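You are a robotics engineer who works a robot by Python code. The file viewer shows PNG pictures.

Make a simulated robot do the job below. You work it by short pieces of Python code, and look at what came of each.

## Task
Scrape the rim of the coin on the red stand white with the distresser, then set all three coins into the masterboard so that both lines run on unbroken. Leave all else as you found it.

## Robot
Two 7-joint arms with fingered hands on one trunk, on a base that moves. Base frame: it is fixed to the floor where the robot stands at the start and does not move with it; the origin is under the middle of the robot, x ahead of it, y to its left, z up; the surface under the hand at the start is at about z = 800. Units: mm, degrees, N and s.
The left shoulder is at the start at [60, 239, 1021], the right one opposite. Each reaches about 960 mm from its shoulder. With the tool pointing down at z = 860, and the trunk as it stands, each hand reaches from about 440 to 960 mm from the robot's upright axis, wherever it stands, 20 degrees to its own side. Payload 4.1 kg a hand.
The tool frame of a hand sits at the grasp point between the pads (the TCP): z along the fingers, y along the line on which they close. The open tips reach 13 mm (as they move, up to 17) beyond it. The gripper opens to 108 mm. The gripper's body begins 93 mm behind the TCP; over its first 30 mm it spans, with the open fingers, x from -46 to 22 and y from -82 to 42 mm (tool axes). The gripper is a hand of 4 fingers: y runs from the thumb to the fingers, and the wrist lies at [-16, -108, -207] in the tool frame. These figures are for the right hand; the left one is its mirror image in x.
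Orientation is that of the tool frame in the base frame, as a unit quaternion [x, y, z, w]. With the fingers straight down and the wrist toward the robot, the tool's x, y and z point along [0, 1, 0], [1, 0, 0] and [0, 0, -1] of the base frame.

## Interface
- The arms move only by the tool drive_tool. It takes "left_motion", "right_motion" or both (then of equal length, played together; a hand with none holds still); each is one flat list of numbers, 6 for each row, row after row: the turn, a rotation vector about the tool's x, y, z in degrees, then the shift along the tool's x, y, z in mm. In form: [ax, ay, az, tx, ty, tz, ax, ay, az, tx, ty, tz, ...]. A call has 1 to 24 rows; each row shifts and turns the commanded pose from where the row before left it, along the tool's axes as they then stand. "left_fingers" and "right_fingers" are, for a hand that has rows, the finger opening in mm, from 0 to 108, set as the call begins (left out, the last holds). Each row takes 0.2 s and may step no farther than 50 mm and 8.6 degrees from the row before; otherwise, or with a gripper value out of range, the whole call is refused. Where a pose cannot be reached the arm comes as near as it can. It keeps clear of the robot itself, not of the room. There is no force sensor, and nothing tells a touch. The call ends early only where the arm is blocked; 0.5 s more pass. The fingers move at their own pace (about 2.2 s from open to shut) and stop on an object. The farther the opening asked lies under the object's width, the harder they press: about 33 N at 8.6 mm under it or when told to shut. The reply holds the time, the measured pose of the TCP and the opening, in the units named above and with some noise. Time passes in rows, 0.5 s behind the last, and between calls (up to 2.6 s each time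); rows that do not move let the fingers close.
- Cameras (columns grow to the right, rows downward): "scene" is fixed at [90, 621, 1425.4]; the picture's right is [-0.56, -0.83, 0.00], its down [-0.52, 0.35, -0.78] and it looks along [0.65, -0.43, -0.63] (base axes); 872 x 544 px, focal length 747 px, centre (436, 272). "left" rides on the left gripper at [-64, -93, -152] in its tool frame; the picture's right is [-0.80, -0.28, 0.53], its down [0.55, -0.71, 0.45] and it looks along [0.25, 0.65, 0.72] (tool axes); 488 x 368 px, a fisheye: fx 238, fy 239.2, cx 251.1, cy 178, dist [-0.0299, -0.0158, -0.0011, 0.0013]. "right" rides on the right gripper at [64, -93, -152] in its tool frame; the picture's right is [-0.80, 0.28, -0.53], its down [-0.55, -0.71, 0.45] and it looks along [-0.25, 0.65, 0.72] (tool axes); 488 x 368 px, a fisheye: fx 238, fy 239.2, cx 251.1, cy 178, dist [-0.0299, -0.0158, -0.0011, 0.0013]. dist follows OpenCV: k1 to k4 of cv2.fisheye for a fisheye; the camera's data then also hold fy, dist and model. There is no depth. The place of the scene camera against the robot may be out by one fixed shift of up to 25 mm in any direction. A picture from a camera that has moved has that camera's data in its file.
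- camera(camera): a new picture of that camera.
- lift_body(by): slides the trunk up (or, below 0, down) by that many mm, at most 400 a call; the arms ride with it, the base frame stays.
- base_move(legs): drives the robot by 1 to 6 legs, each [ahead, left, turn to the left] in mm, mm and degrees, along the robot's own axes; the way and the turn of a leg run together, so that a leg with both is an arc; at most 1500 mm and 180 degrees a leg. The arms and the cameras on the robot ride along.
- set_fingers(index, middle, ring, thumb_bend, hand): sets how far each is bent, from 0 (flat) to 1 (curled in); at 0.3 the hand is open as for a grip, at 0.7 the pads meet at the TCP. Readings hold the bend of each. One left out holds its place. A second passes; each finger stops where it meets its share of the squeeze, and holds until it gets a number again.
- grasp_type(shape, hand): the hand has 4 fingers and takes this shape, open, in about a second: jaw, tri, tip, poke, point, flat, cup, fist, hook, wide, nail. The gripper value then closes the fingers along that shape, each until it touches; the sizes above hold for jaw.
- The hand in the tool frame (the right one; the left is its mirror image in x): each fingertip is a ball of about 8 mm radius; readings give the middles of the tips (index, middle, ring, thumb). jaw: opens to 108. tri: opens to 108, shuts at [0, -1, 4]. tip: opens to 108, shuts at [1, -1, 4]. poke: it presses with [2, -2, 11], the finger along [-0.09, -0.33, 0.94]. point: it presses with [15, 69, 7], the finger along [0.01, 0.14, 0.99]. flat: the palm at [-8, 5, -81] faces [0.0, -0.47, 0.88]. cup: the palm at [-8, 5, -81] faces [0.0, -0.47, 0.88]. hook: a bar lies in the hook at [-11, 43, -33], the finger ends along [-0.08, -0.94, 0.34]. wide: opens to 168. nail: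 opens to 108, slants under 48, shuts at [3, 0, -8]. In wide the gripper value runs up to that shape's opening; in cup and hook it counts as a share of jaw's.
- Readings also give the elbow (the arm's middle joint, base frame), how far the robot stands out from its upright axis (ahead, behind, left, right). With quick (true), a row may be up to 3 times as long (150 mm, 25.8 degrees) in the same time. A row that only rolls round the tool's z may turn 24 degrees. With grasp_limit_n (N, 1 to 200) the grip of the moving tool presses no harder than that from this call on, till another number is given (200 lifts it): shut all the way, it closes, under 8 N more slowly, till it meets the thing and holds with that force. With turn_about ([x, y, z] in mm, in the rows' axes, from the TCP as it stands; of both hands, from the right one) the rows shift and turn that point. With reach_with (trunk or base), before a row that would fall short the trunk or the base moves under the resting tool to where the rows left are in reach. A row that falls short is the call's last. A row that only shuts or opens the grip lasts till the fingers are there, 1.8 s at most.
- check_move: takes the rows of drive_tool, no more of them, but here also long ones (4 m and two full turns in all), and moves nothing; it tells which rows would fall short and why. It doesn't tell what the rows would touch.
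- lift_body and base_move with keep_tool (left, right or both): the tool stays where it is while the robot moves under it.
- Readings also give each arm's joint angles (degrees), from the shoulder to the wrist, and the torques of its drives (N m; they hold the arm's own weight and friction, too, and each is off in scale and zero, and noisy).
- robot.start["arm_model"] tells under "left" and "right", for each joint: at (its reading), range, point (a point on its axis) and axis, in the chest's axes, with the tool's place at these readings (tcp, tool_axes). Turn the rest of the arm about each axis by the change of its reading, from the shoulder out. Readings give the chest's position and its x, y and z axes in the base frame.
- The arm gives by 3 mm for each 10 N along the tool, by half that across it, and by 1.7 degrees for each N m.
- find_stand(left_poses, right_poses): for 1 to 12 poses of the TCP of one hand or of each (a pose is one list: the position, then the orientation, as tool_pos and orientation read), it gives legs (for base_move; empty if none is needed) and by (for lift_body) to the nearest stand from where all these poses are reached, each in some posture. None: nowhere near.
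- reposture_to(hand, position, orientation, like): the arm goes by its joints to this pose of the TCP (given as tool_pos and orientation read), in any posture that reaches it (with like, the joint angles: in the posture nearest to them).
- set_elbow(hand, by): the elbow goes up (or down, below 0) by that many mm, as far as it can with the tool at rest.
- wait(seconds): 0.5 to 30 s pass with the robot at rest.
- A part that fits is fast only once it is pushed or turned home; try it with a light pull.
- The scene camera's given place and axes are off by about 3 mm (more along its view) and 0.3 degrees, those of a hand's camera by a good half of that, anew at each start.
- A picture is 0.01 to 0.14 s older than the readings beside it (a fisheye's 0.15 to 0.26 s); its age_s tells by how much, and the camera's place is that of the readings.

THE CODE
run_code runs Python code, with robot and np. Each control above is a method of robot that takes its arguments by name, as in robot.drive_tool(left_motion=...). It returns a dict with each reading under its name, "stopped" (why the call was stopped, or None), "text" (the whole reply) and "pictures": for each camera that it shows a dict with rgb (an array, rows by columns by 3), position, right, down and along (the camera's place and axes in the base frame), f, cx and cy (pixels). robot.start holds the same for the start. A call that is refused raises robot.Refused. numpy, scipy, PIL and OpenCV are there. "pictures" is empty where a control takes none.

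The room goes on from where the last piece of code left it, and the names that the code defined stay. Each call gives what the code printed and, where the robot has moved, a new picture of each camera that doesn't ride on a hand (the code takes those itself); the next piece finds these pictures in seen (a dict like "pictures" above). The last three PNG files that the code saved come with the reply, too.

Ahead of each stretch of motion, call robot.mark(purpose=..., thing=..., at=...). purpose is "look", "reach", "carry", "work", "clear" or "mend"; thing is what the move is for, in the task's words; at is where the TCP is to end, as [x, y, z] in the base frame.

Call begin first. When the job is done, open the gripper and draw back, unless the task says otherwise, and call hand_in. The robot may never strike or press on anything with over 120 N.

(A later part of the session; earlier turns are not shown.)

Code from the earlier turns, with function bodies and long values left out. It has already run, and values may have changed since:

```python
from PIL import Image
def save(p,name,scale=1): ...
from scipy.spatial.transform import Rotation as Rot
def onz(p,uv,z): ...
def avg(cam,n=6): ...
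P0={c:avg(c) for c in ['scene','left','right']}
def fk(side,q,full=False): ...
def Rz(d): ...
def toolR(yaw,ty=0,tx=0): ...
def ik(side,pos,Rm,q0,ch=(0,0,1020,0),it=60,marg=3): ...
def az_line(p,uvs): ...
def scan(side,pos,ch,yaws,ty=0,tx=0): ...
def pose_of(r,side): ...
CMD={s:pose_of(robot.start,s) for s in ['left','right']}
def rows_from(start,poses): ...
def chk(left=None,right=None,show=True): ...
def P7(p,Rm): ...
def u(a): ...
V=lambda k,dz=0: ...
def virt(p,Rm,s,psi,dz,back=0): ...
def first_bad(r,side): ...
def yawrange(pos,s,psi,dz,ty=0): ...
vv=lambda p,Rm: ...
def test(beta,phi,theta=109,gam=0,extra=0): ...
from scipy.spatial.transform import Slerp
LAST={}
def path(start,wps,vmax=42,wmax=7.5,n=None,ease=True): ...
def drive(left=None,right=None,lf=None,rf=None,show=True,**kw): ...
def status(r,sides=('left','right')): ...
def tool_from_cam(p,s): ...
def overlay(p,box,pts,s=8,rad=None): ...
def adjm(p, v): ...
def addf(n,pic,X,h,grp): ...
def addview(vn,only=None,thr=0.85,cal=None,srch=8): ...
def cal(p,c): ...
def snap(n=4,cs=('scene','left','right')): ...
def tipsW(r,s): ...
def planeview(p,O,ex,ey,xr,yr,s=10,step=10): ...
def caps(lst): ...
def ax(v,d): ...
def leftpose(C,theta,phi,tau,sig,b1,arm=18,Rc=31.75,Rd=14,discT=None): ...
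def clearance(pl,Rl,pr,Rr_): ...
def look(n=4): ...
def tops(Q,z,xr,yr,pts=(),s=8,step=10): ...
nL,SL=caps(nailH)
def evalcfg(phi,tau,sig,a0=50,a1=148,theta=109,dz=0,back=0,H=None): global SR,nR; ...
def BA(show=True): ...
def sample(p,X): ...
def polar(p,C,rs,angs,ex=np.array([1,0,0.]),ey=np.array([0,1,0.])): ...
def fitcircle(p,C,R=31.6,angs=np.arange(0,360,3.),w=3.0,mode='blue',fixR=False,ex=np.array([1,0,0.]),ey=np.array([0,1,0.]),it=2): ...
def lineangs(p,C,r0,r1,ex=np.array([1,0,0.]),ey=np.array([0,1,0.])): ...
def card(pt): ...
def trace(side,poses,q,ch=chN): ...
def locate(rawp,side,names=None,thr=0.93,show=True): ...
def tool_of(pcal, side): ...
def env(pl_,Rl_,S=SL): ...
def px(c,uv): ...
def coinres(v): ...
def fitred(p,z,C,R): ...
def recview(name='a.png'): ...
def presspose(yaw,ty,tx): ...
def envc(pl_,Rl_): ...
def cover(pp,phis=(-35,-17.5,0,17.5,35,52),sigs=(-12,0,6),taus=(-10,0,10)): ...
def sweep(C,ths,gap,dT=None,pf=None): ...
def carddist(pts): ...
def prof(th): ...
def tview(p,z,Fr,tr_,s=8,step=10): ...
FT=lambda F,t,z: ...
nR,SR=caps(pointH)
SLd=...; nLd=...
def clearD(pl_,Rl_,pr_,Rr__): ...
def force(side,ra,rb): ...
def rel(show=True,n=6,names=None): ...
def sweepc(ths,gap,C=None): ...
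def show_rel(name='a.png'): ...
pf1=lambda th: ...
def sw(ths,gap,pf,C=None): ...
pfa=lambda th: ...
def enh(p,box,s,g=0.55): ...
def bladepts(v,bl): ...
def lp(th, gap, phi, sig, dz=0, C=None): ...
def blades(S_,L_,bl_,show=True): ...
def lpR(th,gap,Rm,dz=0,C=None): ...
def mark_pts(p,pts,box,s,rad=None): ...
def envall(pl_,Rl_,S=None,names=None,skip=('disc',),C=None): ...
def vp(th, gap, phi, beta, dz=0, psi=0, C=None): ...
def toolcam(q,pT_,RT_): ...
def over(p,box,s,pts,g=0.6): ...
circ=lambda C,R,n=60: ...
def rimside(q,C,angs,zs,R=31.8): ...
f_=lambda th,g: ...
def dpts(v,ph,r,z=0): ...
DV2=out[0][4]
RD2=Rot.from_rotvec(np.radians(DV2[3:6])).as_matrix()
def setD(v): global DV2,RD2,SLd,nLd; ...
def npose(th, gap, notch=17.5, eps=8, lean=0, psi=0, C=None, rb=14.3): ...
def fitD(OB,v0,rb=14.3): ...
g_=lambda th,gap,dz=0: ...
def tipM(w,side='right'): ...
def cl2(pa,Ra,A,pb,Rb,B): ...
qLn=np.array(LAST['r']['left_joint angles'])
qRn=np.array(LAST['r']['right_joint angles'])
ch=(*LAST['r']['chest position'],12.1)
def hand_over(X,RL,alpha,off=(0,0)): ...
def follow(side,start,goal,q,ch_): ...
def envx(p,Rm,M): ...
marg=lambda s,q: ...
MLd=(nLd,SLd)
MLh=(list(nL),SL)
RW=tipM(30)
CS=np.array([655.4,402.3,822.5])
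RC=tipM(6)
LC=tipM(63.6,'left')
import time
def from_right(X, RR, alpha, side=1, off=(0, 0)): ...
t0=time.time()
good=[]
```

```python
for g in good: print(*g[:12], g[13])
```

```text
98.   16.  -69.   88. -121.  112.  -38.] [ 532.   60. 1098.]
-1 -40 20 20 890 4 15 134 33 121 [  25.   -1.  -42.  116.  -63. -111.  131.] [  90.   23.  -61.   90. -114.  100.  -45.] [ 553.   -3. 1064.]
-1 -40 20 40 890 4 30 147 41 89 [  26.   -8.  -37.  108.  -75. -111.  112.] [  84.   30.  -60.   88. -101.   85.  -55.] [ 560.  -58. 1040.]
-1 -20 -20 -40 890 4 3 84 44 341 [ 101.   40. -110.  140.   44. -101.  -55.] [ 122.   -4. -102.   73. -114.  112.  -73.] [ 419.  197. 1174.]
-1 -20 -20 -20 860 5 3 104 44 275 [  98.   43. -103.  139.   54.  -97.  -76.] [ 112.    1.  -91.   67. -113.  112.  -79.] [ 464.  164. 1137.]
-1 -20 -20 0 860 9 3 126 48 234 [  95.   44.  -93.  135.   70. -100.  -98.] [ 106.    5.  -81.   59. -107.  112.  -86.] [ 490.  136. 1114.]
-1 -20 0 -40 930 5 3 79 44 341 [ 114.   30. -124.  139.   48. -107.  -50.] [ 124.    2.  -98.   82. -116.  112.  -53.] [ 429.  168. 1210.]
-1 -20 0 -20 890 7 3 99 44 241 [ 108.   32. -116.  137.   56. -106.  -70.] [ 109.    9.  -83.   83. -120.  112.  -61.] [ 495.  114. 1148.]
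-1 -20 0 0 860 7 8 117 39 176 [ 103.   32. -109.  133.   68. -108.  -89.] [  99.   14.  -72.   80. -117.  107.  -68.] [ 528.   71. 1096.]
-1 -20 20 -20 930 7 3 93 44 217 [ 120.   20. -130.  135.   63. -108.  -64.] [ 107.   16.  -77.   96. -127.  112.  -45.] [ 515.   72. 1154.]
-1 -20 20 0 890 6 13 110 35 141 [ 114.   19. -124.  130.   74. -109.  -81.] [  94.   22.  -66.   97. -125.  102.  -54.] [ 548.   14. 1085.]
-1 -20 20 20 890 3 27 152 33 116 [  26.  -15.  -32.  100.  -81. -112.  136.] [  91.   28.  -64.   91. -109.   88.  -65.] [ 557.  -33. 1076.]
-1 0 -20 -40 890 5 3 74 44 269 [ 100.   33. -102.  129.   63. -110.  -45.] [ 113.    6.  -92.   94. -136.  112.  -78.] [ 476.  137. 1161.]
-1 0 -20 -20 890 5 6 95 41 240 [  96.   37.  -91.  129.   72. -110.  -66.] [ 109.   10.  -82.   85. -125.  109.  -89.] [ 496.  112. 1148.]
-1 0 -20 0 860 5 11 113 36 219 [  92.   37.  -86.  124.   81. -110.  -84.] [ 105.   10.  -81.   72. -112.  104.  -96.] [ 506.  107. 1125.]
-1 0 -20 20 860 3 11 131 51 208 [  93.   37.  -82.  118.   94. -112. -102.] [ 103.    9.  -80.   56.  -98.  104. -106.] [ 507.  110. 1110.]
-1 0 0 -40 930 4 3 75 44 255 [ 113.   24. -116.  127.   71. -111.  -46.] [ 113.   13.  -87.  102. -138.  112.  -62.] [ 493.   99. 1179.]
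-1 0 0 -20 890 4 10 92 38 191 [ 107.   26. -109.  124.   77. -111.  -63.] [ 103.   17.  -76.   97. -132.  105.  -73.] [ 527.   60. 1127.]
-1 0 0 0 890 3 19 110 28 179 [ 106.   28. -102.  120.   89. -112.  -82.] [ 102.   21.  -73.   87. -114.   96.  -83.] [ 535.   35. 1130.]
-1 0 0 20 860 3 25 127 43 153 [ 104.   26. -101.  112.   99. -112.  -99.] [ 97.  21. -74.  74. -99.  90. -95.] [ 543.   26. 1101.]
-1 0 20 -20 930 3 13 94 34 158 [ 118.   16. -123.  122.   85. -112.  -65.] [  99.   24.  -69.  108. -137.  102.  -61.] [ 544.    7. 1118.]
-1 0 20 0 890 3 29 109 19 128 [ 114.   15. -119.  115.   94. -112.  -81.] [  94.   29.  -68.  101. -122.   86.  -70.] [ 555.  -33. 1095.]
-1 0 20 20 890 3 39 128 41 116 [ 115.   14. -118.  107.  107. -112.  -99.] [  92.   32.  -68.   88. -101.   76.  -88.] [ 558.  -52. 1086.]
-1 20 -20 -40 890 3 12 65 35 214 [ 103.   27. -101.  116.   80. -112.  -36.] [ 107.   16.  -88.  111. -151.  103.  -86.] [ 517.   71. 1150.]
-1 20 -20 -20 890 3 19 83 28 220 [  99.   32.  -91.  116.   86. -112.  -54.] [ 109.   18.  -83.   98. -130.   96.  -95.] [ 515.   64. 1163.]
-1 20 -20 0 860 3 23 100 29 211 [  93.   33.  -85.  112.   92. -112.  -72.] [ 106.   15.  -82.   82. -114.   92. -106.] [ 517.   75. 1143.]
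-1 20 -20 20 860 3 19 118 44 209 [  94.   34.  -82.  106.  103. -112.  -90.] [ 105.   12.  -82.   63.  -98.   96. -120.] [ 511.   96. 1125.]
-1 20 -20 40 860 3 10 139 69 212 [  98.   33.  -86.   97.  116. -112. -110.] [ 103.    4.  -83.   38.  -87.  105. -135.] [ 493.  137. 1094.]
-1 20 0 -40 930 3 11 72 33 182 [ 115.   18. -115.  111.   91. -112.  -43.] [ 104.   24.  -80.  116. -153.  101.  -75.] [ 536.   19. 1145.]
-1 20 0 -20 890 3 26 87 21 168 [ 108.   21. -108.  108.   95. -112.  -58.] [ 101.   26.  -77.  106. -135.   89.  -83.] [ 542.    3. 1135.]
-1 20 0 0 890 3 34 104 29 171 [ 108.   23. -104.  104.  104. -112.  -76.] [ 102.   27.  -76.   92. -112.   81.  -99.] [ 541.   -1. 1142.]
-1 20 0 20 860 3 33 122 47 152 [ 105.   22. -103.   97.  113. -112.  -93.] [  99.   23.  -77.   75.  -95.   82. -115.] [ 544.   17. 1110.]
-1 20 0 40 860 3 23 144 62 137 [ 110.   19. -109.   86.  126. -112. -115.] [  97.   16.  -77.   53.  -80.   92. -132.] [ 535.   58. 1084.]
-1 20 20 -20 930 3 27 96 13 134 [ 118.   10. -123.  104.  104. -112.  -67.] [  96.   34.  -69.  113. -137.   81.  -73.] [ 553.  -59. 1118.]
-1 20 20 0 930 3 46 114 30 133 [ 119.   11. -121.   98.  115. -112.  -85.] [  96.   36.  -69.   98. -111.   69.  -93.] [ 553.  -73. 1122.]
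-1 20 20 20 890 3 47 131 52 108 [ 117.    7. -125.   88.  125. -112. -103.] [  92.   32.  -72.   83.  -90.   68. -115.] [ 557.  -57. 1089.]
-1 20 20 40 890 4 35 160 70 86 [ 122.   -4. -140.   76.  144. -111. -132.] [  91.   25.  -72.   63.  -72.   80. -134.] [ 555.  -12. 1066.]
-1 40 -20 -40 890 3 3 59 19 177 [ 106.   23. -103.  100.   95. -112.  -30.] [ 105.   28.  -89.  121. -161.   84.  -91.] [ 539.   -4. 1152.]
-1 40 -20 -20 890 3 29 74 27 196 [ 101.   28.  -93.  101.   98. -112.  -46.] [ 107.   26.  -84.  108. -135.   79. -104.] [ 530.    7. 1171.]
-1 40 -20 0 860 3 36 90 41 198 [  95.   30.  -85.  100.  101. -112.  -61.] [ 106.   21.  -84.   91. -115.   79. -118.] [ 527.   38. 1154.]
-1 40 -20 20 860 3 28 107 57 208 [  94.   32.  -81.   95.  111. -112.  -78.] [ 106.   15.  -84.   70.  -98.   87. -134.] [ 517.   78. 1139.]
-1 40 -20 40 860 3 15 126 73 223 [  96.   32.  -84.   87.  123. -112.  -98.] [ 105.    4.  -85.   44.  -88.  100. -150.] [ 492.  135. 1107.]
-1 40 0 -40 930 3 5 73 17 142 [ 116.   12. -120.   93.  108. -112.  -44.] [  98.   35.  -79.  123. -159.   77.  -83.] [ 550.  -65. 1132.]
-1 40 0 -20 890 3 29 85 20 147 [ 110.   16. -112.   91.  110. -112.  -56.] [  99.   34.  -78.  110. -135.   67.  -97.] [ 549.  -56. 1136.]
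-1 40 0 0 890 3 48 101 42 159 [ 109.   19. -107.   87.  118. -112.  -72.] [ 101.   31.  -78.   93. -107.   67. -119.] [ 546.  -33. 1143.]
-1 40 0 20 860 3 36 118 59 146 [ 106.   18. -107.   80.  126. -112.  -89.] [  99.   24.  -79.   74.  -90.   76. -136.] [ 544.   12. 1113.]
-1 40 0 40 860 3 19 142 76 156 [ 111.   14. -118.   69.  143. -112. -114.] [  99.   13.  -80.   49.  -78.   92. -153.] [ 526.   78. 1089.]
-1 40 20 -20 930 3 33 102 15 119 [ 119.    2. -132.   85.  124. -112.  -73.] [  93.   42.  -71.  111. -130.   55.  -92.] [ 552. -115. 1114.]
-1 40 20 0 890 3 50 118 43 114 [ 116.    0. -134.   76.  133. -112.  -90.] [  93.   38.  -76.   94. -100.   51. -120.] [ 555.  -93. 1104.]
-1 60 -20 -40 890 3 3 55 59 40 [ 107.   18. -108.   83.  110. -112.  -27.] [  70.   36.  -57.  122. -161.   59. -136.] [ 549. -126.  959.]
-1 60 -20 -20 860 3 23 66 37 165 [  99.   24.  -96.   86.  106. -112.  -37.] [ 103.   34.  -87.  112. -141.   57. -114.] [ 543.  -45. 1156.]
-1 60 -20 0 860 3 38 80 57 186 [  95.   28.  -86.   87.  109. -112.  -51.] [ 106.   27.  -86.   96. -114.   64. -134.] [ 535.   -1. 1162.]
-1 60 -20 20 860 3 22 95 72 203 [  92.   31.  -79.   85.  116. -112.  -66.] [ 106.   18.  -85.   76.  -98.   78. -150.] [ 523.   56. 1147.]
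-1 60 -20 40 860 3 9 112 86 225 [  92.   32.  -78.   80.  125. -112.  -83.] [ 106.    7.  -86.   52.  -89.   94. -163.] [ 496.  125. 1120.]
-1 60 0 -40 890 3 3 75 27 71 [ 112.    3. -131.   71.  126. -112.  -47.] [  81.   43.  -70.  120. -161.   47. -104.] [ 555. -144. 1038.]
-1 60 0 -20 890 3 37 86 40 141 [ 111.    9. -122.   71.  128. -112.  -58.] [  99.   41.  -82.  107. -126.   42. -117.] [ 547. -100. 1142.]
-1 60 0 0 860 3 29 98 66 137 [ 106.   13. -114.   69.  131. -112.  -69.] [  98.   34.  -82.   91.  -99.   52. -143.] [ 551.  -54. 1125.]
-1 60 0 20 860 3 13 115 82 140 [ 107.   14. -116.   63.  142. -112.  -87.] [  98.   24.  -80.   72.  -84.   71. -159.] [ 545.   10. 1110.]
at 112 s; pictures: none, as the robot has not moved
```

```python
def triM(w,side='right'):
    n,S=tipM(w); keep=[i for i,k in enumerate(n) if k!='curl']; n=[n[i] for i in keep]; S=S[keep].copy()
    h=w/2+7; s=(h-10.5)/(39-10.5); I=lambda a,b:tuple(np.array(a,float)+(np.array(b,float)-np.array(a))*s)
    H=[]
    for nm,x in (('index',9),('middle',-10)):
        i0,i1,i2=I((x,10.5,4),(x,39,4)),I((x,22,-12),(x,48,-14)),I((x,36,-38),(x,50,-40))
        H+=[(nm,i0,i1,7.5,9),(nm,i1,i2,9,10),(nm,i2,(x,30,-82),10,11)]
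    H+=[('curl',(-28,2,-42),(-29,30,-40),10,10),('curl',(-29,30,-40),(-30,28,-86),10,10)]
    k=[i for i,x in enumerate(n) if x!='index']; n2,S2_=caps(H)
    n=[n[i] for i in k]+n2; S=np.vstack([S[k],S2_])
    if side=='left': S=S*[-1,1,1,1]
    return n,S
LT=triM(6,'left'); LTo=triM(30,'left')
def ho(X,RR,alpha,xo=-5,pitch=14):
    a=np.radians(alpha); zR,xR=RR[:,2],RR[:,0]
    xd=zR*np.cos(a)+xR*np.sin(a); yd=zR*np.sin(a)-xR*np.cos(a); Rd=np.stack([xd,yd,np.cross(xd,yd)],1)
    RL1=Rd@RD2.T; L1=(X-RL1@DV2[:3],RL1)
    R1=(X+xd*xo-RR@[1,-0.5,3.5],RR)
    b=np.radians(pitch); xL=xd*np.cos(b)+yd*np.sin(b); zL=-xd*np.sin(b)+yd*np.cos(b); RL2=np.stack([xL,np.cross(zL,xL),zL],1)
    L2=(X+Rd@[11.5,2,0]-RL2@[-9,-0.5,4],RL2)
    return L1,R1,L2,Rd
for al in (0,15,30):
    L1,R1,L2,Rd=ho(np.array([570,380,870.]),toolR(0,30),al); print(al,cl2(*L1,MLh,*R1,RW),cl2(*L1,MLh,*R1,RC),cl2(*L2,LT,*R1,RC),cl2(*L2,LTo,*R1,RC))
print(Rd.round(2),L1[1].round(2),L2[1].round(2),(Rd.T@(L2[0]+L2[1]@[10,0,4]-[570,380,870.])).round(1),(Rd.T@(L2[0]+L2[1]@[-1,0,3]-[570,380,870.])).round(1))
good=[]
for al in (10,25):
  for yaw in (-40,-25,-10,5,20,35):
    for ty in (15,30,45):
      for tx in (-30,-15,0,15,30):
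        RR=toolR(yaw,ty,tx)
        for zz in (850,870,890):
            X=np.array([560,385,zz*1.]); L1,R1,L2,Rd=ho(X,RR,al)
            es=[envx(*L1,MLd),envx(*R1,RW),envx(*L2,LTo)]
            if min(e[0] for e in es)>12: break
        else: continue
        a=follow('left',CMD['left'],L1,qLn.copy(),ch); c_=follow('left',L1,L2,a[0].copy(),ch); b=follow('right',CMD['right'],R1,qRn.copy(),ch)
        if max(a[1],b[1],c_[1])>2: continue
        good.append((min(marg('left',a[0]),marg('left',c_[0]),marg('right',b[0])),al,yaw,ty,tx,zz,carddist(b[2]),a[0].round(),c_[0].round(),b[0].round(),a[2][3].round(),c_[2][3].round()))
good.sort(key=lambda g:-g[0])
for g in good[:30]: print(*g)
```

```text
0 (np.float64(10.0), 'index', 'index') (np.float64(9.1), 'thumb', 'thumb') (np.float64(1.1), 'index', 'index') (np.float64(5.1), 'index', 'index')
15 (np.float64(10.0), 'index', 'index') (np.float64(9.1), 'thumb', 'thumb') (np.float64(1.1), 'index', 'index') (np.float64(5.1), 'index', 'index')
30 (np.float64(10.0), 'index', 'index') (np.float64(9.0), 'thumb', 'thumb') (np.float64(1.2), 'index', 'index') (np.float64(5.1), 'index', 'index')
[[ 0.    0.   -1.  ]
 [ 0.87 -0.5   0.  ]
 [-0.5  -0.87 -0.  ]] [[-0.11  0.68 -0.72]
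 [ 0.84 -0.33 -0.44]
 [-0.53 -0.66 -0.53]] [[ 0.    1.    0.  ]
 [ 0.72  0.   -0.69]
 [-0.69  0.   -0.72]] [29.9  6.6 -0.5] [19.5  3.  -0.5]
19 10 -10 30 0 890 115 [ 61.  48. -40.  82. 128. -96.  29.] [ 35.  65. -29. 117. 112. -41.  37.] [  90.   27.  -65.  106. -131.   92.  -54.] [332. 656. 953.] [173. 736. 915.]
19 10 -10 30 30 890 89 [ 59.  50. -41.  83. 134. -96.  56.] [ 45.  74. -41. 125.  96. -45.  82.] [ 86.  34. -64.  91. -99.  69. -81.] [316. 669. 946.] [176. 750. 983.]
19 10 5 30 -15 870 105 [ 54.  53. -37.  95. 120. -82.  28.] [ 25.  64. -27. 124.  96. -26.  37.] [  88.   27.  -69.  114. -145.   91.  -56.] [290. 686. 937.] [136. 731. 879.]
18 10 -10 15 0 890 152 [ 57.  45. -37.  76. 136. -97.  23.] [ 30.  61. -26. 112. 128. -40.  27.] [  97.   22.  -68.   95. -121.   97.  -64.] [329. 648. 922.] [167. 725. 882.]
18 10 -10 30 15 890 101 [ 60.  49. -41.  82. 131. -97.  42.] [ 39.  70. -35. 122. 102. -41.  61.] [  88.   32.  -64.  100. -116.   78.  -65.] [326. 661. 949.] [170. 746. 952.]
18 10 -10 45 0 870 73 [ 65.  49. -45.  88. 118. -97.  35.] [ 38.  66. -32. 122.  94. -46.  45.] [  80.   30.  -64.  116. -146.   86.  -45.] [338. 657. 973.] [182. 737. 928.]
18 10 -10 45 15 870 63 [ 63.  50. -45.  88. 120. -97.  48.] [ 41.  69. -37. 126.  84. -49.  69.] [  78.   36.  -62.  110. -130.   68.  -56.] [330. 663. 968.] [182. 743. 952.]
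18 10 5 15 0 890 143 [ 49.  52. -32.  90. 133. -81.  32.] [ 29.  71. -38. 126. 100. -11.  56.] [  97.   27.  -70.   98. -119.   85.  -77.] [276. 684. 905.] [131. 749. 927.]
18 25 -10 15 0 890 151 [ 61.  48. -40.  82. 128. -96.  29.] [ 35.  65. -29. 117. 112. -41.  37.] [  97.   23.  -68.   95. -121.   97.  -64.] [332. 656. 953.] [173. 736. 915.]
18 25 -10 30 0 870 107 [ 65.  49. -45.  88. 118. -97.  35.] [ 38.  66. -32. 122.  94. -46.  45.] [  88.   27.  -66.  107. -133.   92.  -53.] [338. 657. 973.] [182. 737. 928.]
18 25 5 15 -15 870 142 [ 52.  55. -36.  98. 119. -78.  30.] [ 23.  63. -28. 126.  84. -22.  47.] [  95.   23.  -72.  106. -136.   96.  -66.] [276. 694. 933.] [125. 730. 872.]
15 10 -10 45 30 870 57 [ 62.  52. -44.  89. 123. -97.  62.] [ 47.  71. -42. 129.  80. -56.  89.] [  77.   39.  -63.  100. -109.   54.  -76.] [320. 671. 965.] [191. 744. 977.]
15 25 -10 45 0 870 72 [  69.   50.  -49.   94.  109. -100.   43.] [ 44.  67. -35. 126.  81. -55.  53.] [  80.   30.  -64.  116. -146.   86.  -44.] [348. 651. 998.] [201. 735. 947.]
14 10 5 30 0 890 105 [ 54.  54. -36.  94. 124. -83.  41.] [ 29.  70. -33. 130.  75. -27.  73.] [  89.   33.  -66.  107. -126.   77.  -68.] [286. 690. 941.] [134. 746. 918.]
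14 25 -10 15 15 890 136 [  62.   47.  -42.   78.  132. -101.   41.] [ 41.  69. -35. 119. 109. -45.  55.] [  95.   26.  -67.   89. -108.   88.  -74.] [339. 650. 952.] [182. 742. 951.]
14 25 -10 30 15 870 94 [  65.   48.  -46.   84.  122. -101.   46.] [ 44.  68. -37. 123.  91. -52.  64.] [  86.   32.  -65.  101. -118.   78.  -65.] [342. 652. 970.] [193. 740. 956.]
14 25 5 15 0 890 142 [ 54.  54. -36.  94. 124. -83.  41.] [ 29.  70. -33. 130.  75. -27.  73.] [  96.   28.  -70.   98. -119.   85.  -77.] [286. 690. 941.] [134. 746. 918.]
14 25 5 15 15 890 135 [ 55.  54. -37.  90. 129. -87.  51.] [ 36.  74. -39. 130.  78. -33.  88.] [  95.   29.  -70.   88. -103.   79.  -90.] [290. 686. 939.] [147. 753. 959.]
14 25 5 30 -15 870 104 [ 59.  56. -41. 102. 110. -83.  39.] [ 27.  65. -29. 130.  70. -35.  56.] [  88.   28.  -69.  114. -145.   91.  -56.] [295. 691. 966.] [142. 735. 892.]
12 10 5 45 0 870 64 [ 59.  55. -41.  98. 115. -87.  49.] [ 32.  68. -34. 132.  65. -42.  76.] [  79.   37.  -64.  114. -139.   67.  -59.] [300. 686. 963.] [153. 743. 921.]
12 10 20 30 -15 870 91 [ 47.  59. -34. 106. 113. -69.  42.] [ 15.  56. -25. 132.  46. -29.  77.] [  86.   34.  -69.  114. -142.   73.  -68.] [244. 711. 929.] [102. 704. 817.]
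12 25 -10 45 15 870 63 [  69.   49.  -50.   90.  114. -103.   54.] [ 49.  68. -40. 128.  78. -63.  70.] [  78.   36.  -62.  110. -130.   68.  -56.] [351. 648. 995.] [215. 735. 971.]
12 25 5 30 0 870 97 [ 59.  55. -41.  98. 115. -87.  49.] [ 32.  68. -34. 132.  65. -42.  76.] [  87.   33.  -67.  107. -129.   76.  -67.] [300. 686. 963.] [153. 743. 921.]
12 25 5 30 30 890 81 [ 60.  55. -42.  92. 127. -93.  72.] [ 50.  74. -44. 132.  78. -58. 103.] [  86.   34.  -67.   85.  -88.   65. -104.] [301. 686. 967.] [ 190.  747. 1000.]
12 25 20 15 -30 890 135 [ 46.  63. -32. 115. 105. -62.  39.] [ 12.  50. -20. 132.  45. -24.  61.] [  95.   27.  -75.  117. -151.   93.  -68.] [227. 723. 942.] [ 96. 679. 782.]
11 10 5 30 15 890 100 [ 53.  55. -36.  94. 128. -83.  54.] [ 33.  73. -38. 133.  67. -34.  97.] [  88.   35.  -67.   96. -107.   66.  -84.] [277. 695. 937.] [139. 752. 947.]
11 10 20 15 0 890 136 [ 40.  57. -27. 103. 126. -65.  43.] [ 11.  52. -24. 133.  39. -28. 100.] [  96.   32.  -72.   98. -114.   72.  -92.] [223. 709. 893.] [ 89. 687. 791.]
11 25 -10 15 30 890 119 [  62.   47.  -44.   75.  136. -104.   52.] [ 48.  71. -40. 118. 109. -52.  70.] [ 92.  28. -67.  80. -94.  83. -86.] [341. 647. 950.] [196. 743. 980.]
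11 25 5 30 15 870 93 [ 59.  54. -42.  94. 120. -90.  59.] [ 40.  71. -39. 133.  68. -49.  91.] [  87.   35.  -68.   97. -109.   65.  -84.] [301. 684. 960.] [169. 747. 955.]
11 25 20 15 -15 870 127 [ 45.  60. -33. 110. 110. -65.  45.] [ 12.  52. -23. 133.  38. -31.  81.] [  94.   30.  -73.  109. -136.   80.  -76.] [231. 717. 928.] [ 95. 688. 794.]
at 112 s; pictures: none, as the robot has not moved
```

```python
ims=[]
for p,nm in ((cal(P0['scene'],'scene'),'s'),(cal(P0['right'],'right'),'r')):
    ims.append(planeview(p,np.array([546.5,327,806.]),u(33.6),-u(123.6),(-25,45),(-25,25),10,5))
Image.fromarray(np.hstack(ims)).save('a.png')
```

```text
at 112 s; pictures: a.png
```

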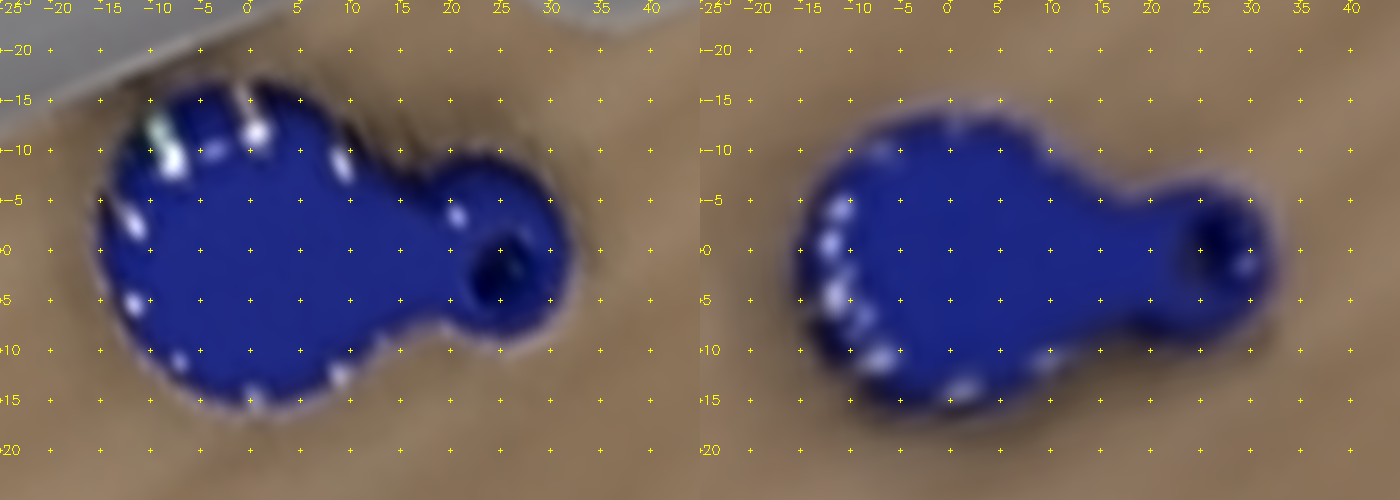

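```python
def setD(v):
    global DV2,RD2,SLd,nLd,MLd,MD
    DV2=np.array(v[:6],float); RD2=Rot.from_rotvec(np.radians(DV2[3:6])).as_matrix()
    pts=[DV2[:3]+RD2@(12*u(a)) for a in range(0,360,20)]+[DV2[:3]]; tb=[DV2[:3]+RD2@([25,0,0]+4.5*u(a)) for a in range(0,360,45)]
    MD=(['disc']*len(pts)+['tab']*len(tb),np.array([[*p,3] for p in pts+tb]))
    SLd=np.vstack([SL,MD[1]]); nLd=list(nL)+MD[0]; MLd=(nLd,SLd)
setD([-19.8,2.5,-4.5,43,7,-5])
XH=np.array([560,385,872.]); RH=toolR(-10,27,0)
L1,R1,L2,Rd=ho(XH,RH,25,xo=-8)
Rpre=(R1[0]-RH[:,2]*55,RH); MP=(list(nR),SR); RWo=tipM(100)
pR,RR=CMD['right']; pl0,Rl0=CMD['left']; n=20
sR=Slerp([0,1],Rot.from_matrix([RR,RH])); sL=Slerp([0,1],Rot.from_matrix([Rl0,L1[1]]))
PR_=path(CMD['right'],[(pR+[0,0,26],RR),(pR+[-25,-25,75],sR(0.35).as_matrix()),Rpre],vmax=20,n=14)
PL_=path(CMD['left'],[(pl0+9*u(60)+[0,0,5],Rl0),(pl0+[-5,16,35],sL(0.12).as_matrix()),(np.array([610,455,885.]),sL(0.7).as_matrix()),L1],vmax=20,n=18)
PR_=[CMD['right']]*2+PR_+[Rpre]*2
print(L1[0].round(),Rpre[0].round())
for a,b in zip(PL_,PR_): print(a[0].round(),b[0].round(),envx(*a,MLd),envx(*b,MP),cl2(*a,MLd,*b,MP))
print(cl2(*L1,MLd,*Rpre,RWo))
c=chk(left=PL_,right=PR_)
```

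```text
[556. 399. 857.] [555. 352. 929.]
[680. 464. 833.] [598. 372. 799.] (np.float64(3.5), 'coinR', 'disc') (np.float64(-8.0), 'coinR', 'index') (np.float64(24.8), 'disc', 'index')
[681. 470. 840.] [598. 372. 799.] (np.float64(9.9), 'coinM', 'index') (np.float64(-8.0), 'coinR', 'index') (np.float64(32.4), 'disc', 'index')
[677. 474. 856.] [598. 372. 803.] (np.float64(19.3), 'coinM', 'index') (np.float64(-5.3), 'coinR', 'index') (np.float64(39.6), 'disc', 'index')
[672. 476. 867.] [598. 372. 812.] (np.float64(27.8), 'coinM', 'index') (np.float64(-2.0), 'coinR', 'index') (np.float64(40.6), 'disc', 'index')
[666. 475. 871.] [598. 372. 824.] (np.float64(32.1), 'coinM', 'index') (np.float64(9.4), 'coinR', 'index') (np.float64(37.0), 'disc', 'index')
[658. 474. 875.] [596. 369. 834.] (np.float64(36.4), 'coinM', 'index') (np.float64(19.3), 'coinR', 'index') (np.float64(37.5), 'disc', 'index')
[650. 471. 878.] [592. 364. 843.] (np.float64(40.8), 'coinM', 'index') (np.float64(28.4), 'coinR', 'index') (np.float64(41.7), 'disc', 'index')
[641. 468. 881.] [586. 356. 853.] (np.float64(45.6), 'coinM', 'index') (np.float64(37.0), 'coinR', 'index') (np.float64(47.2), 'disc', 'index')
[632. 465. 883.] [579. 350. 862.] (np.float64(46.6), 'coinR', 'index') (np.float64(45.7), 'coinR', 'index') (np.float64(52.1), 'disc', 'index')
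[622. 461. 884.] [574. 347. 872.] (np.float64(46.6), 'coinR', 'index') (np.float64(54.9), 'coinR', 'index') (np.float64(54.4), 'disc', 'index')
[613. 457. 885.] [569. 347. 882.] (np.float64(46.7), 'coinR', 'index') (np.float64(64.7), 'coinR', 'index') (np.float64(56.3), 'disc', 'index')
[604. 452. 885.] [566. 347. 893.] (np.float64(46.2), 'coinR', 'index') (np.float64(74.7), 'coinR', 'index') (np.float64(58.9), 'disc', 'index')
[595. 444. 882.] [562. 347. 904.] (np.float64(44.0), 'coinR', 'index') (np.float64(85.1), 'coinR', 'index') (np.float64(61.1), 'disc', 'index')
[586. 435. 878.] [558. 349. 916.] (np.float64(40.7), 'coinR', 'indexP') (np.float64(95.7), 'coinR', 'index') (np.float64(63.9), 'disc', 'index')
[576. 424. 873.] [556. 351. 924.] (np.float64(33.4), 'coinR', 'curl') (np.float64(103.7), 'coinR', 'index') (np.float64(64.5), 'indexM', 'index')
[567. 413. 866.] [555. 352. 929.] (np.float64(24.1), 'coinR', 'curl') (np.float64(107.5), 'coinR', 'index') (np.float64(61.9), 'palm', 'index')
[559. 403. 860.] [555. 352. 929.] (np.float64(18.8), 'coinR', 'curl') (np.float64(107.5), 'coinR', 'index') (np.float64(57.9), 'palm', 'index')
[556. 399. 857.] [555. 352. 929.] (np.float64(16.0), 'coinR', 'curl') (np.float64(107.5), 'coinR', 'index') (np.float64(56.7), 'palm', 'index')
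(np.float64(59.9), 'indexM', 'index')
every row is in reach
left fingertips at the last pose, as now bent (base frame): [[568.0, 395.0, 857.0], [607.0, 432.0, 880.0], [613.0, 449.0, 872.0], [559.0, 406.0, 867.0]]
right fingertips at the last pose, as now bent (base frame): [[623.0, 352.0, 937.0], [540.0, 315.0, 979.0], [534.0, 298.0, 977.0], [587.0, 341.0, 961.0]]
at 112 s; pictures: scene
```

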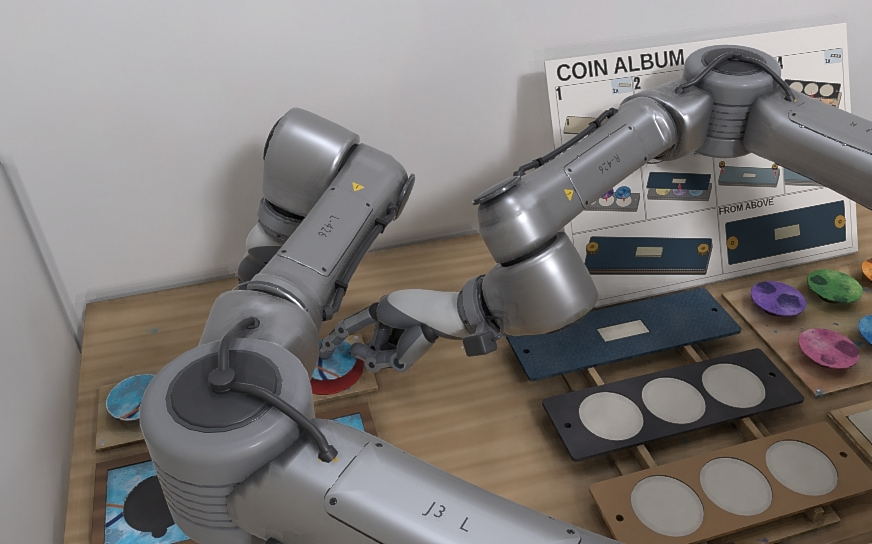

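```python
XH=np.array([552,383,875.])
L1,R1,L2,Rd=ho(XH,RH,25,xo=-8); Rpre=(R1[0]-RH[:,2]*45,RH)
PR_=path(CMD['right'],[(pR+[0,0,26],RR),(pR+[-25,-25,72],sR(0.35).as_matrix()),Rpre],vmax=20,n=14)
PL_=path(CMD['left'],[(pl0+9*u(60)+[0,0,5],Rl0),(pl0+[-5,16,35],sL(0.12).as_matrix()),(np.array([605,453,886.]),sL(0.7).as_matrix()),L1],vmax=20,n=16)
PR_=[CMD['right']]*1+PR_+[Rpre]
print(min(cl2(*a,MLd,*b,MP)[0] for a,b in zip(PL_,PR_)),envx(*L1,MLd))
c=chk(left=PL_,right=PR_,show=False); print(c['text'][:60])
robot.mark(purpose='mend',thing='distresser, to be gripped anew on its flat faces',at=L1[0].round().tolist())
r=drive(left=PL_,right=PR_)
r=robot.grasp_type(shape='tip',hand='right'); LAST['r']=r; status(r)
raw,Q=look(10)
save(raw['scene'],'a.png',1.5); save(raw['left'],'b.png',2.5); save(raw['right'],'c.png',2.5)
```

```text
25.6 (np.float64(21.6), 'frame', 'curl')
every row is in reach
left fingertips at the last pose, as n
t 116.1 stopped None chest [40.1, 137.3, 1026.6]
left [548.4 396.6 860.7] err [ 0.6 -0.1  0.3] rot [0.06 0.12 0.01] w 0.0 tips [[-4.2, 3.1, -7.9], [9.3, -3.9, -58.6], [27.0, -6.1, -67.5], [-3.6, -6.0, -8.0]] bend [0.75, 0.98, 0.99, 0.27] 
   q [64.6, 51.9, -47.8, 88.6, 125.2, -91.8, 29.8] tau [23.65, 9.92, 11.55, 1.49, 0.34, 0.1, 0.02]
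right [546.  353.1 926.1] err [-1.4 -1.   3.4] rot [-0.14  0.08  0.33] w 0.0 tips [[14.6, 67.3, 0.4], [-10.8, -7.3, -60.4], [-27.5, -10.7, -66.8], [10.8, 34.3, -28.4]] bend [0.27, 0.99, 1.0, 0.99] 
   q [94.9, 31.1, -65.0, 110.1, -123.8, 94.1, -53.8] tau [27.13, 5.09, 6.92, -0.45, -0.29, -0.18, -0.04]
t 117.3 stopped None chest [40.1, 137.3, 1026.6]
left [548.4 396.7 860.7] err [ 0.6 -0.   0.3] rot [0.06 0.12 0.01] w 0.0 tips [[-4.2, 3.1, -7.9], [9.0, -2.7, -56.7], [26.7, -6.0, -66.4], [-3.2, -4.8, -8.1]] bend [0.75, 0.97, 0.99, 0.26] 
   q [64.6, 51.9, -47.8, 88.6, 125.2, -91.8, 29.8] tau [24.32, 10.23, 11.73, 1.42, 0.39, 0.15, -0.06]
right [546.  353.1 926. ] err [-1.4 -1.   3.3] rot [-0.14  0.08  0.33] w 103.1 tips [[1.1, 61.3, 2.3], [-9.4, -4.2, -50.9], [-26.8, -7.8, -60.0], [-6.3, -58.8, 3.2]] bend [0.31, 0.93, 0.96, 0.23] 
   q [94.8, 31.0, -65.0, 110.1, -123.8, 94.1, -53.8] tau [27.82, 4.85, 7.08, -0.96, -0.28, -0.16, -0.09]
at 131 s; pictures: scene, a.png, b.png, c.png
```

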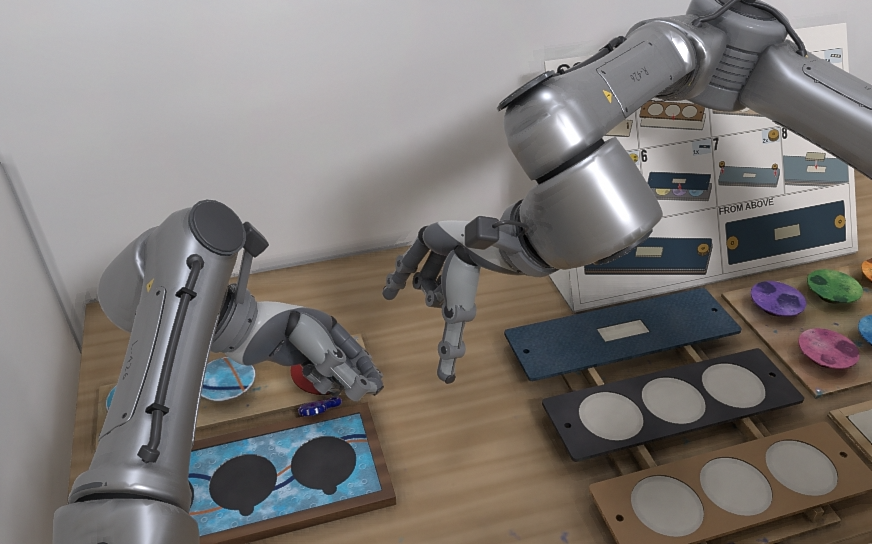

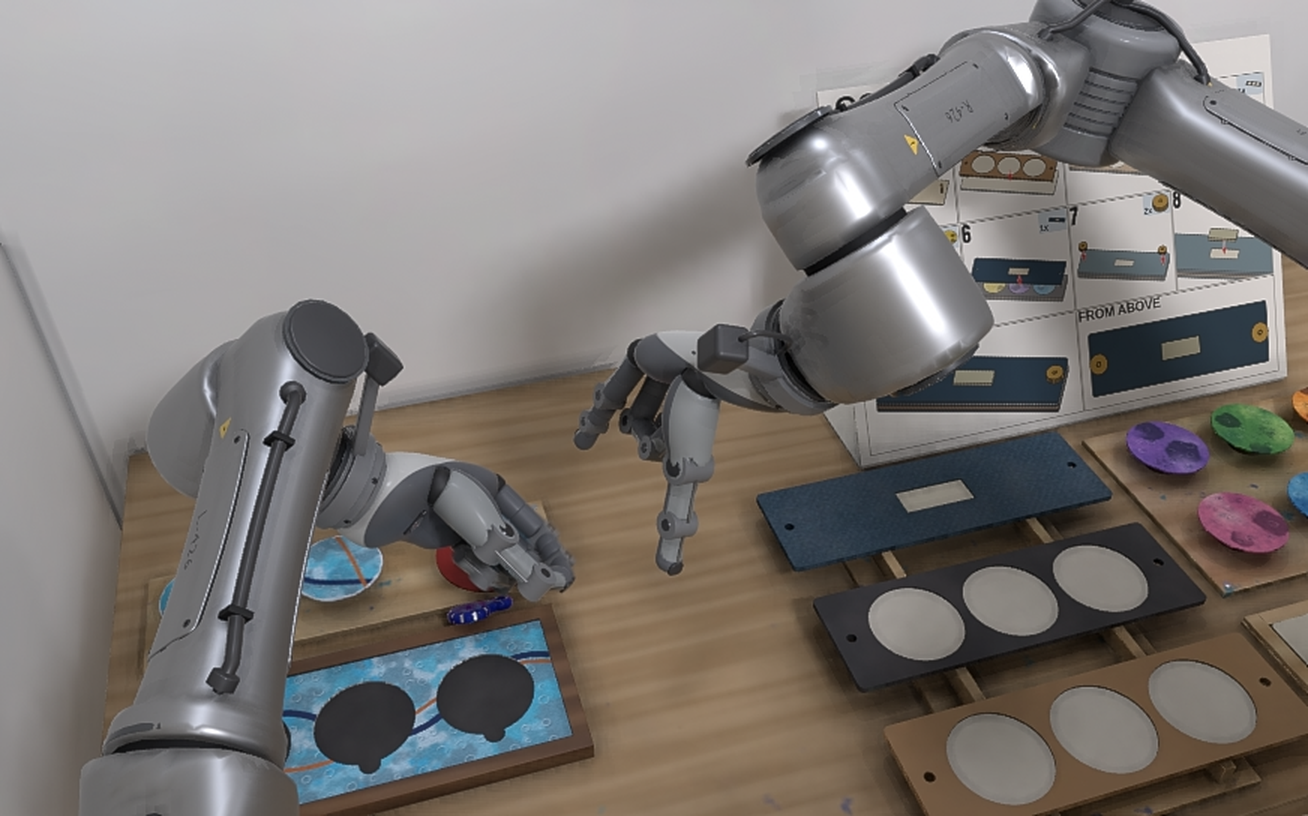

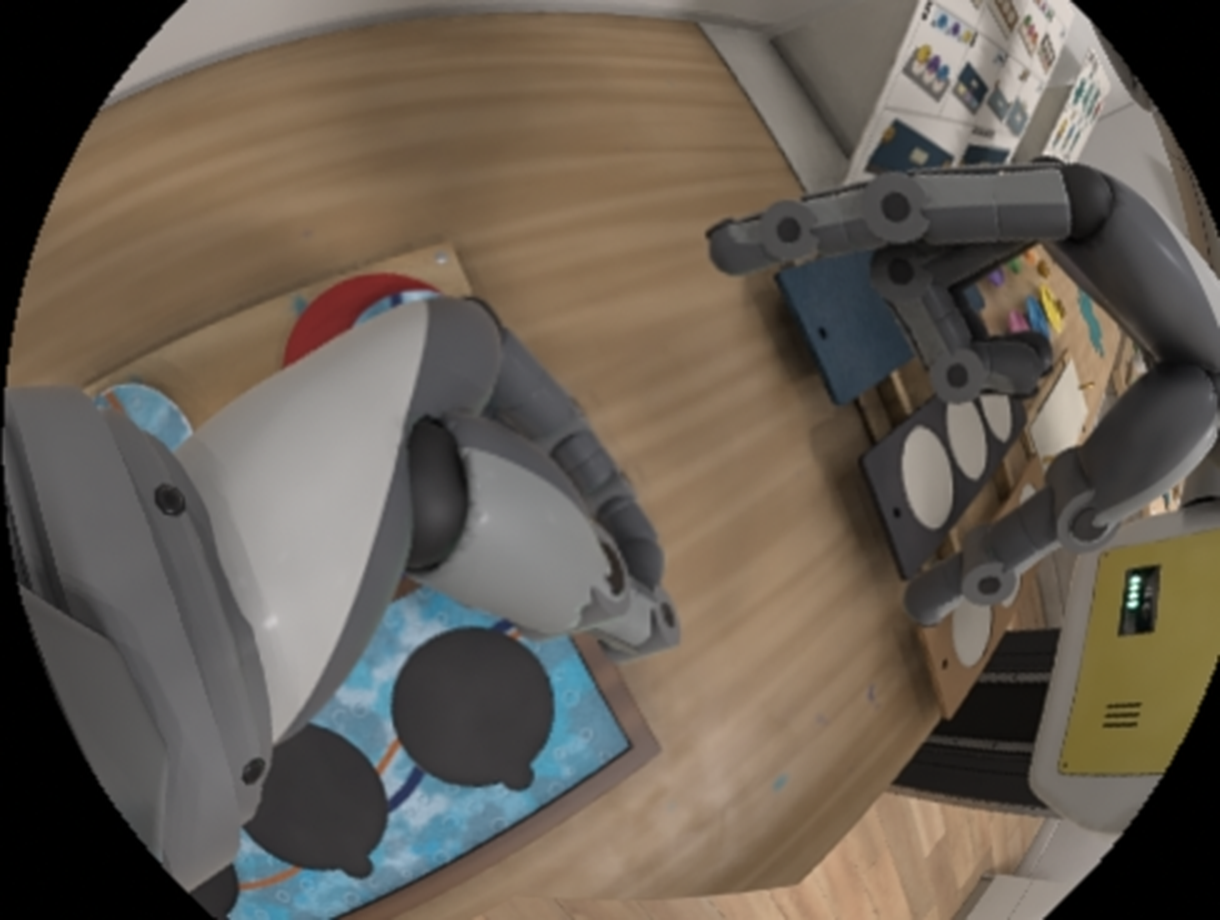

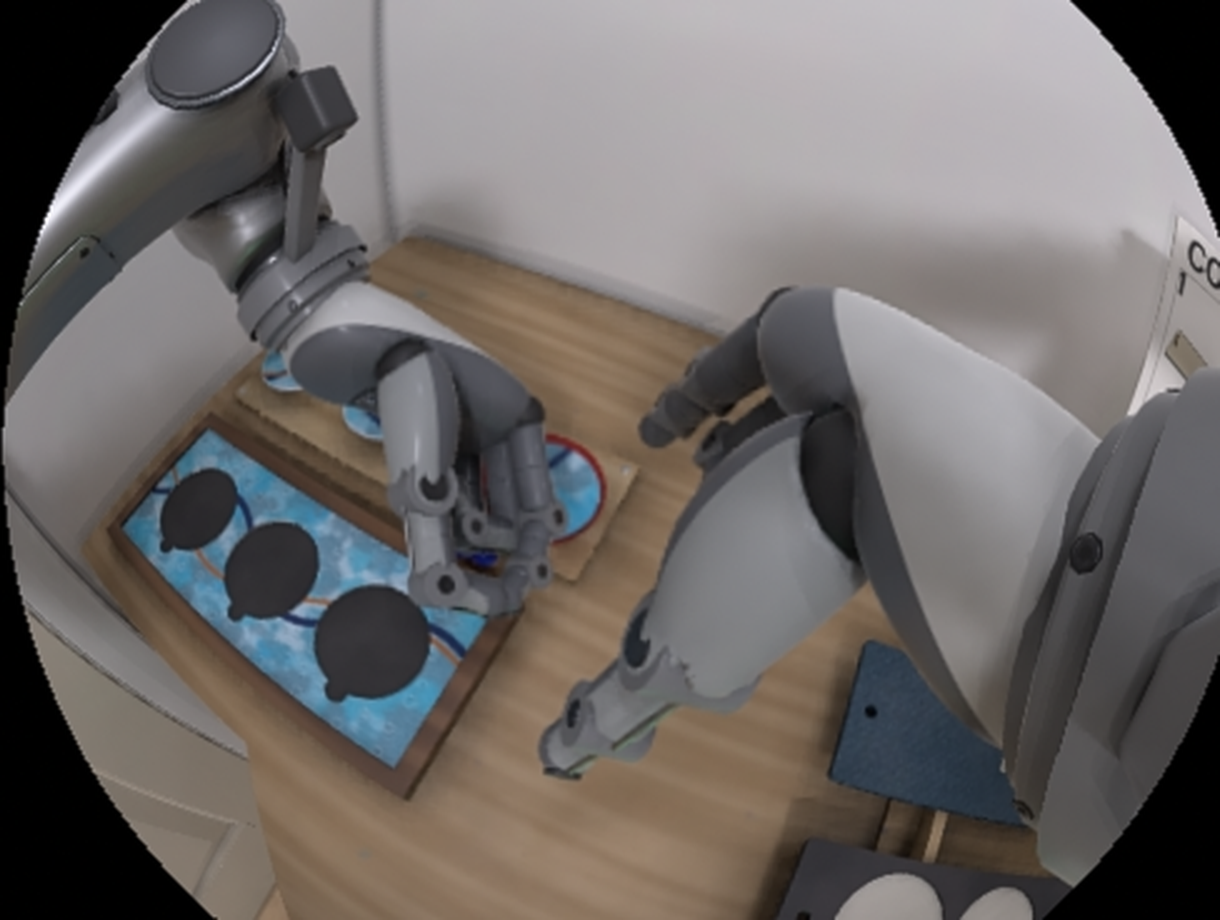

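```python
sc=avg('scene',4)
Image.fromarray(enh(sc,(280,375,360,435),14,0.6)).save('a.png')
Image.fromarray(enh(raw['right'],(170,165,260,250),12,0.6)).save('b.png')
```

```text
at 135 s; pictures: a.png, b.png
```

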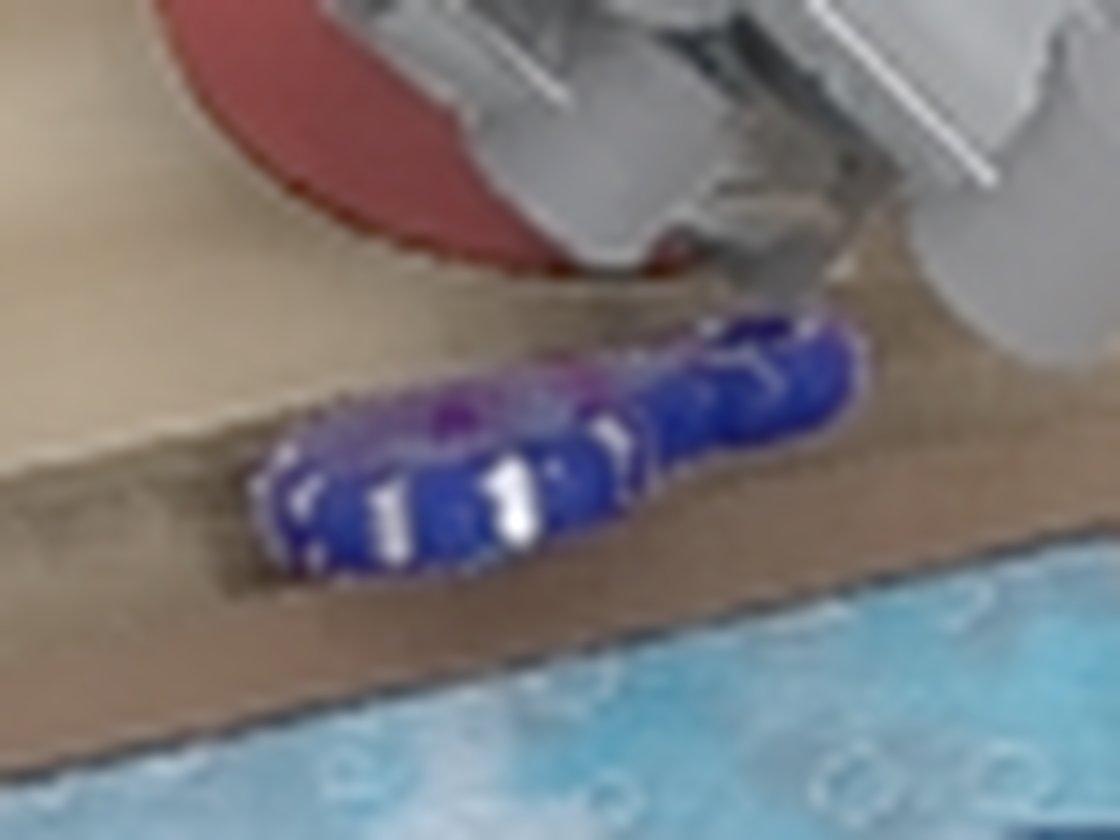

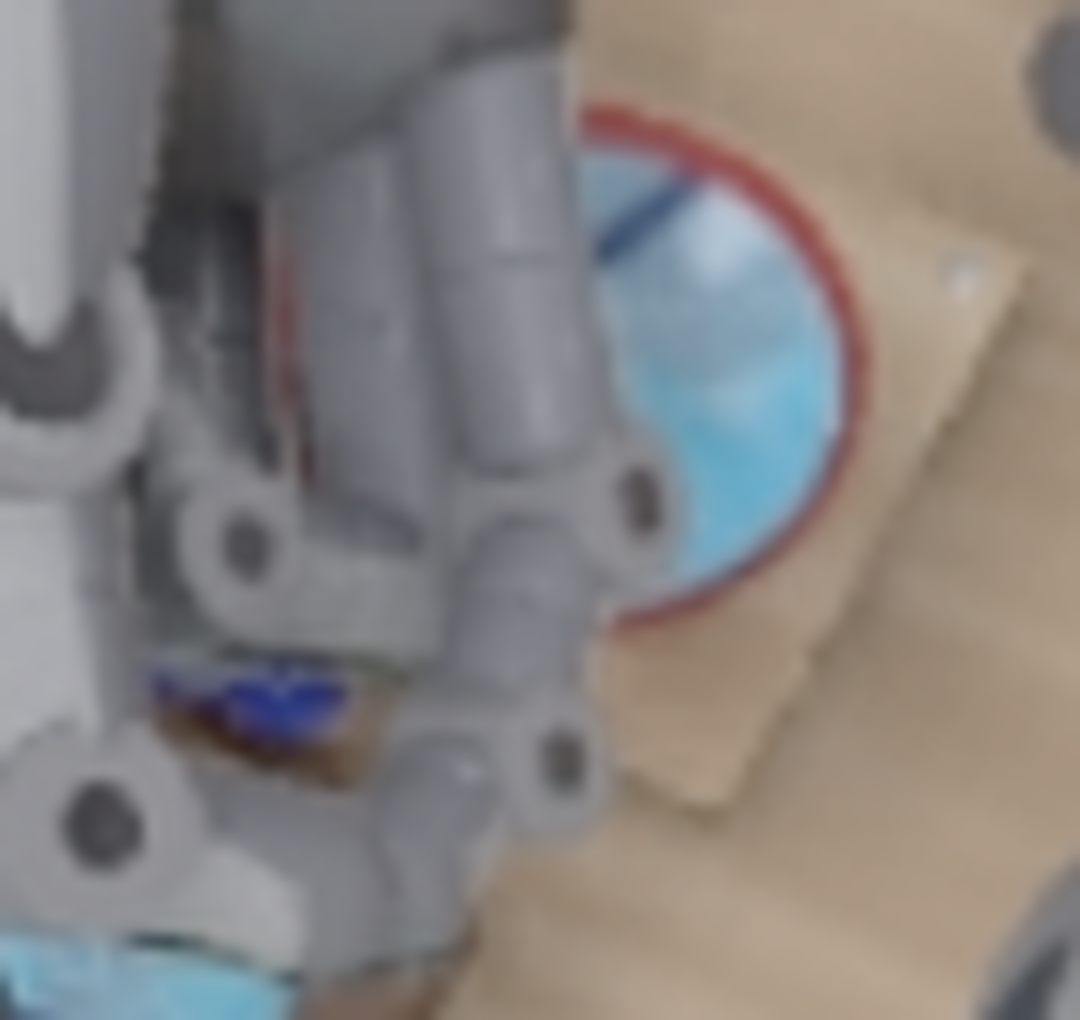

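```python
qs=cal(sc,'scene')
print([ (onz(qs,np.array(uv)/14+[280,375]-0.5,z)[0]).round(1) for uv,z in (((510,500),820),((770,335),812),((262,505),810),((862,365),808))])
def nailM(w,side='left'):
    n,S=tipM(w,side); S=S.copy(); return n,S
LO=nailM(80)
pl0,Rl0=CMD['left']; tgt=(FT(450,592,885),toolR(-107))
sL=Slerp([0,1],Rot.from_matrix([Rl0,tgt[1]]))
PL_=path(CMD['left'],[(pl0+[15,12,22],sL(0.3).as_matrix()),tgt],vmax=25)
pR,RR=CMD['right']; Rw=(pR+[-12,-55,0],RR); PR_=path(CMD['right'],[Rw],n=6); PR_+= [Rw]*(len(PL_)-6)
print(tgt[0],len(PL_),[cl2(*a,LO,*b,RWo)[0] for a,b in zip(PL_,PR_)],[envx(*a,LO)[0] for a in PL_])
c=chk(left=PL_,right=PR_,show=False); print(c['text'][:200])
if 'every row' in c['text']:
    robot.mark(purpose='mend',thing='distresser, fallen between plank and frame',at=tgt[0].round().tolist())
    r=drive(left=PL_,right=PR_,lf=70,grasp_limit_n=6)
    raw,Q=look(8)
    save(raw['scene'],'a.png',1.5); save(raw['left'],'b.png',2.5); save(raw['right'],'c.png',2.5)
```

```text
[array([594.6, 445.3, 820. ]), array([605. , 419.1, 812. ]), array([612.9, 457.9, 810. ]), array([601.7, 413.3, 808. ])]
[605.50316027 431.65949879 885.        ] 16 [np.float64(51.3), np.float64(51.3), np.float64(52.4), np.float64(56.6), np.float64(61.0), np.float64(62.3), np.float64(60.0), np.float64(58.3), np.float64(57.6), np.float64(57.8), np.float64(58.9), np.float64(61.0), np.float64(63.8), np.float64(67.2), np.float64(70.2), np.float64(71.8)] [np.float64(19.8), np.float64(23.6), np.float64(31.7), np.float64(40.3), np.float64(47.5), np.float64(51.7), np.float64(54.0), np.float64(55.9), np.float64(57.6), np.float64(58.9), np.float64(59.8), np.float64(59.8), np.float64(59.6), np.float64(59.0), np.float64(58.4), np.float64(58.0)]
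every row is in reach
left fingertips at the last pose, as now bent (base frame): [[602.0, 429.0, 892.0], [616.0, 434.0, 942.0], [634.0, 430.0, 951.0], [605.0, 439.0, 893.0]]
right fingertips at the l
t 142.2 stopped None chest [41.9, 136.7, 1027.0]
left [606.3 432.9 884.6] err [ 0.8  1.2 -0.4] rot [0.03 0.23 0.2 ] w 70.3 tips [[0.7, 42.4, 3.9], [9.0, -3.9, -50.9], [27.4, -6.8, -60.0], [4.8, -42.9, 1.9]] bend [0.44, 0.93, 0.95, 0.45] 
   q [65.1, 46.0, -32.7, 90.5, 111.8, -102.5, -57.7] tau [24.5, 8.9, 10.47, 1.59, 0.22, 0.18, 0.15]
right [535.3 298.4 924.6] err [-0.1 -0.7  1.9] rot [-0.14  0.08  0.33] w 100.2 tips [[-0.1, 61.5, 3.2], [-9.4, -4.2, -50.9], [-27.1, -6.8, -60.4], [-6.9, -60.8, 2.2]] bend [0.31, 0.93, 0.95, 0.31] 
   q [93.2, 38.1, -64.0, 119.5, -121.8, 95.2, -51.7] tau [26.87, 3.88, 6.54, -1.4, -0.42, -0.09, -0.04]
at 153 s; pictures: scene, a.png, b.png, c.png
```

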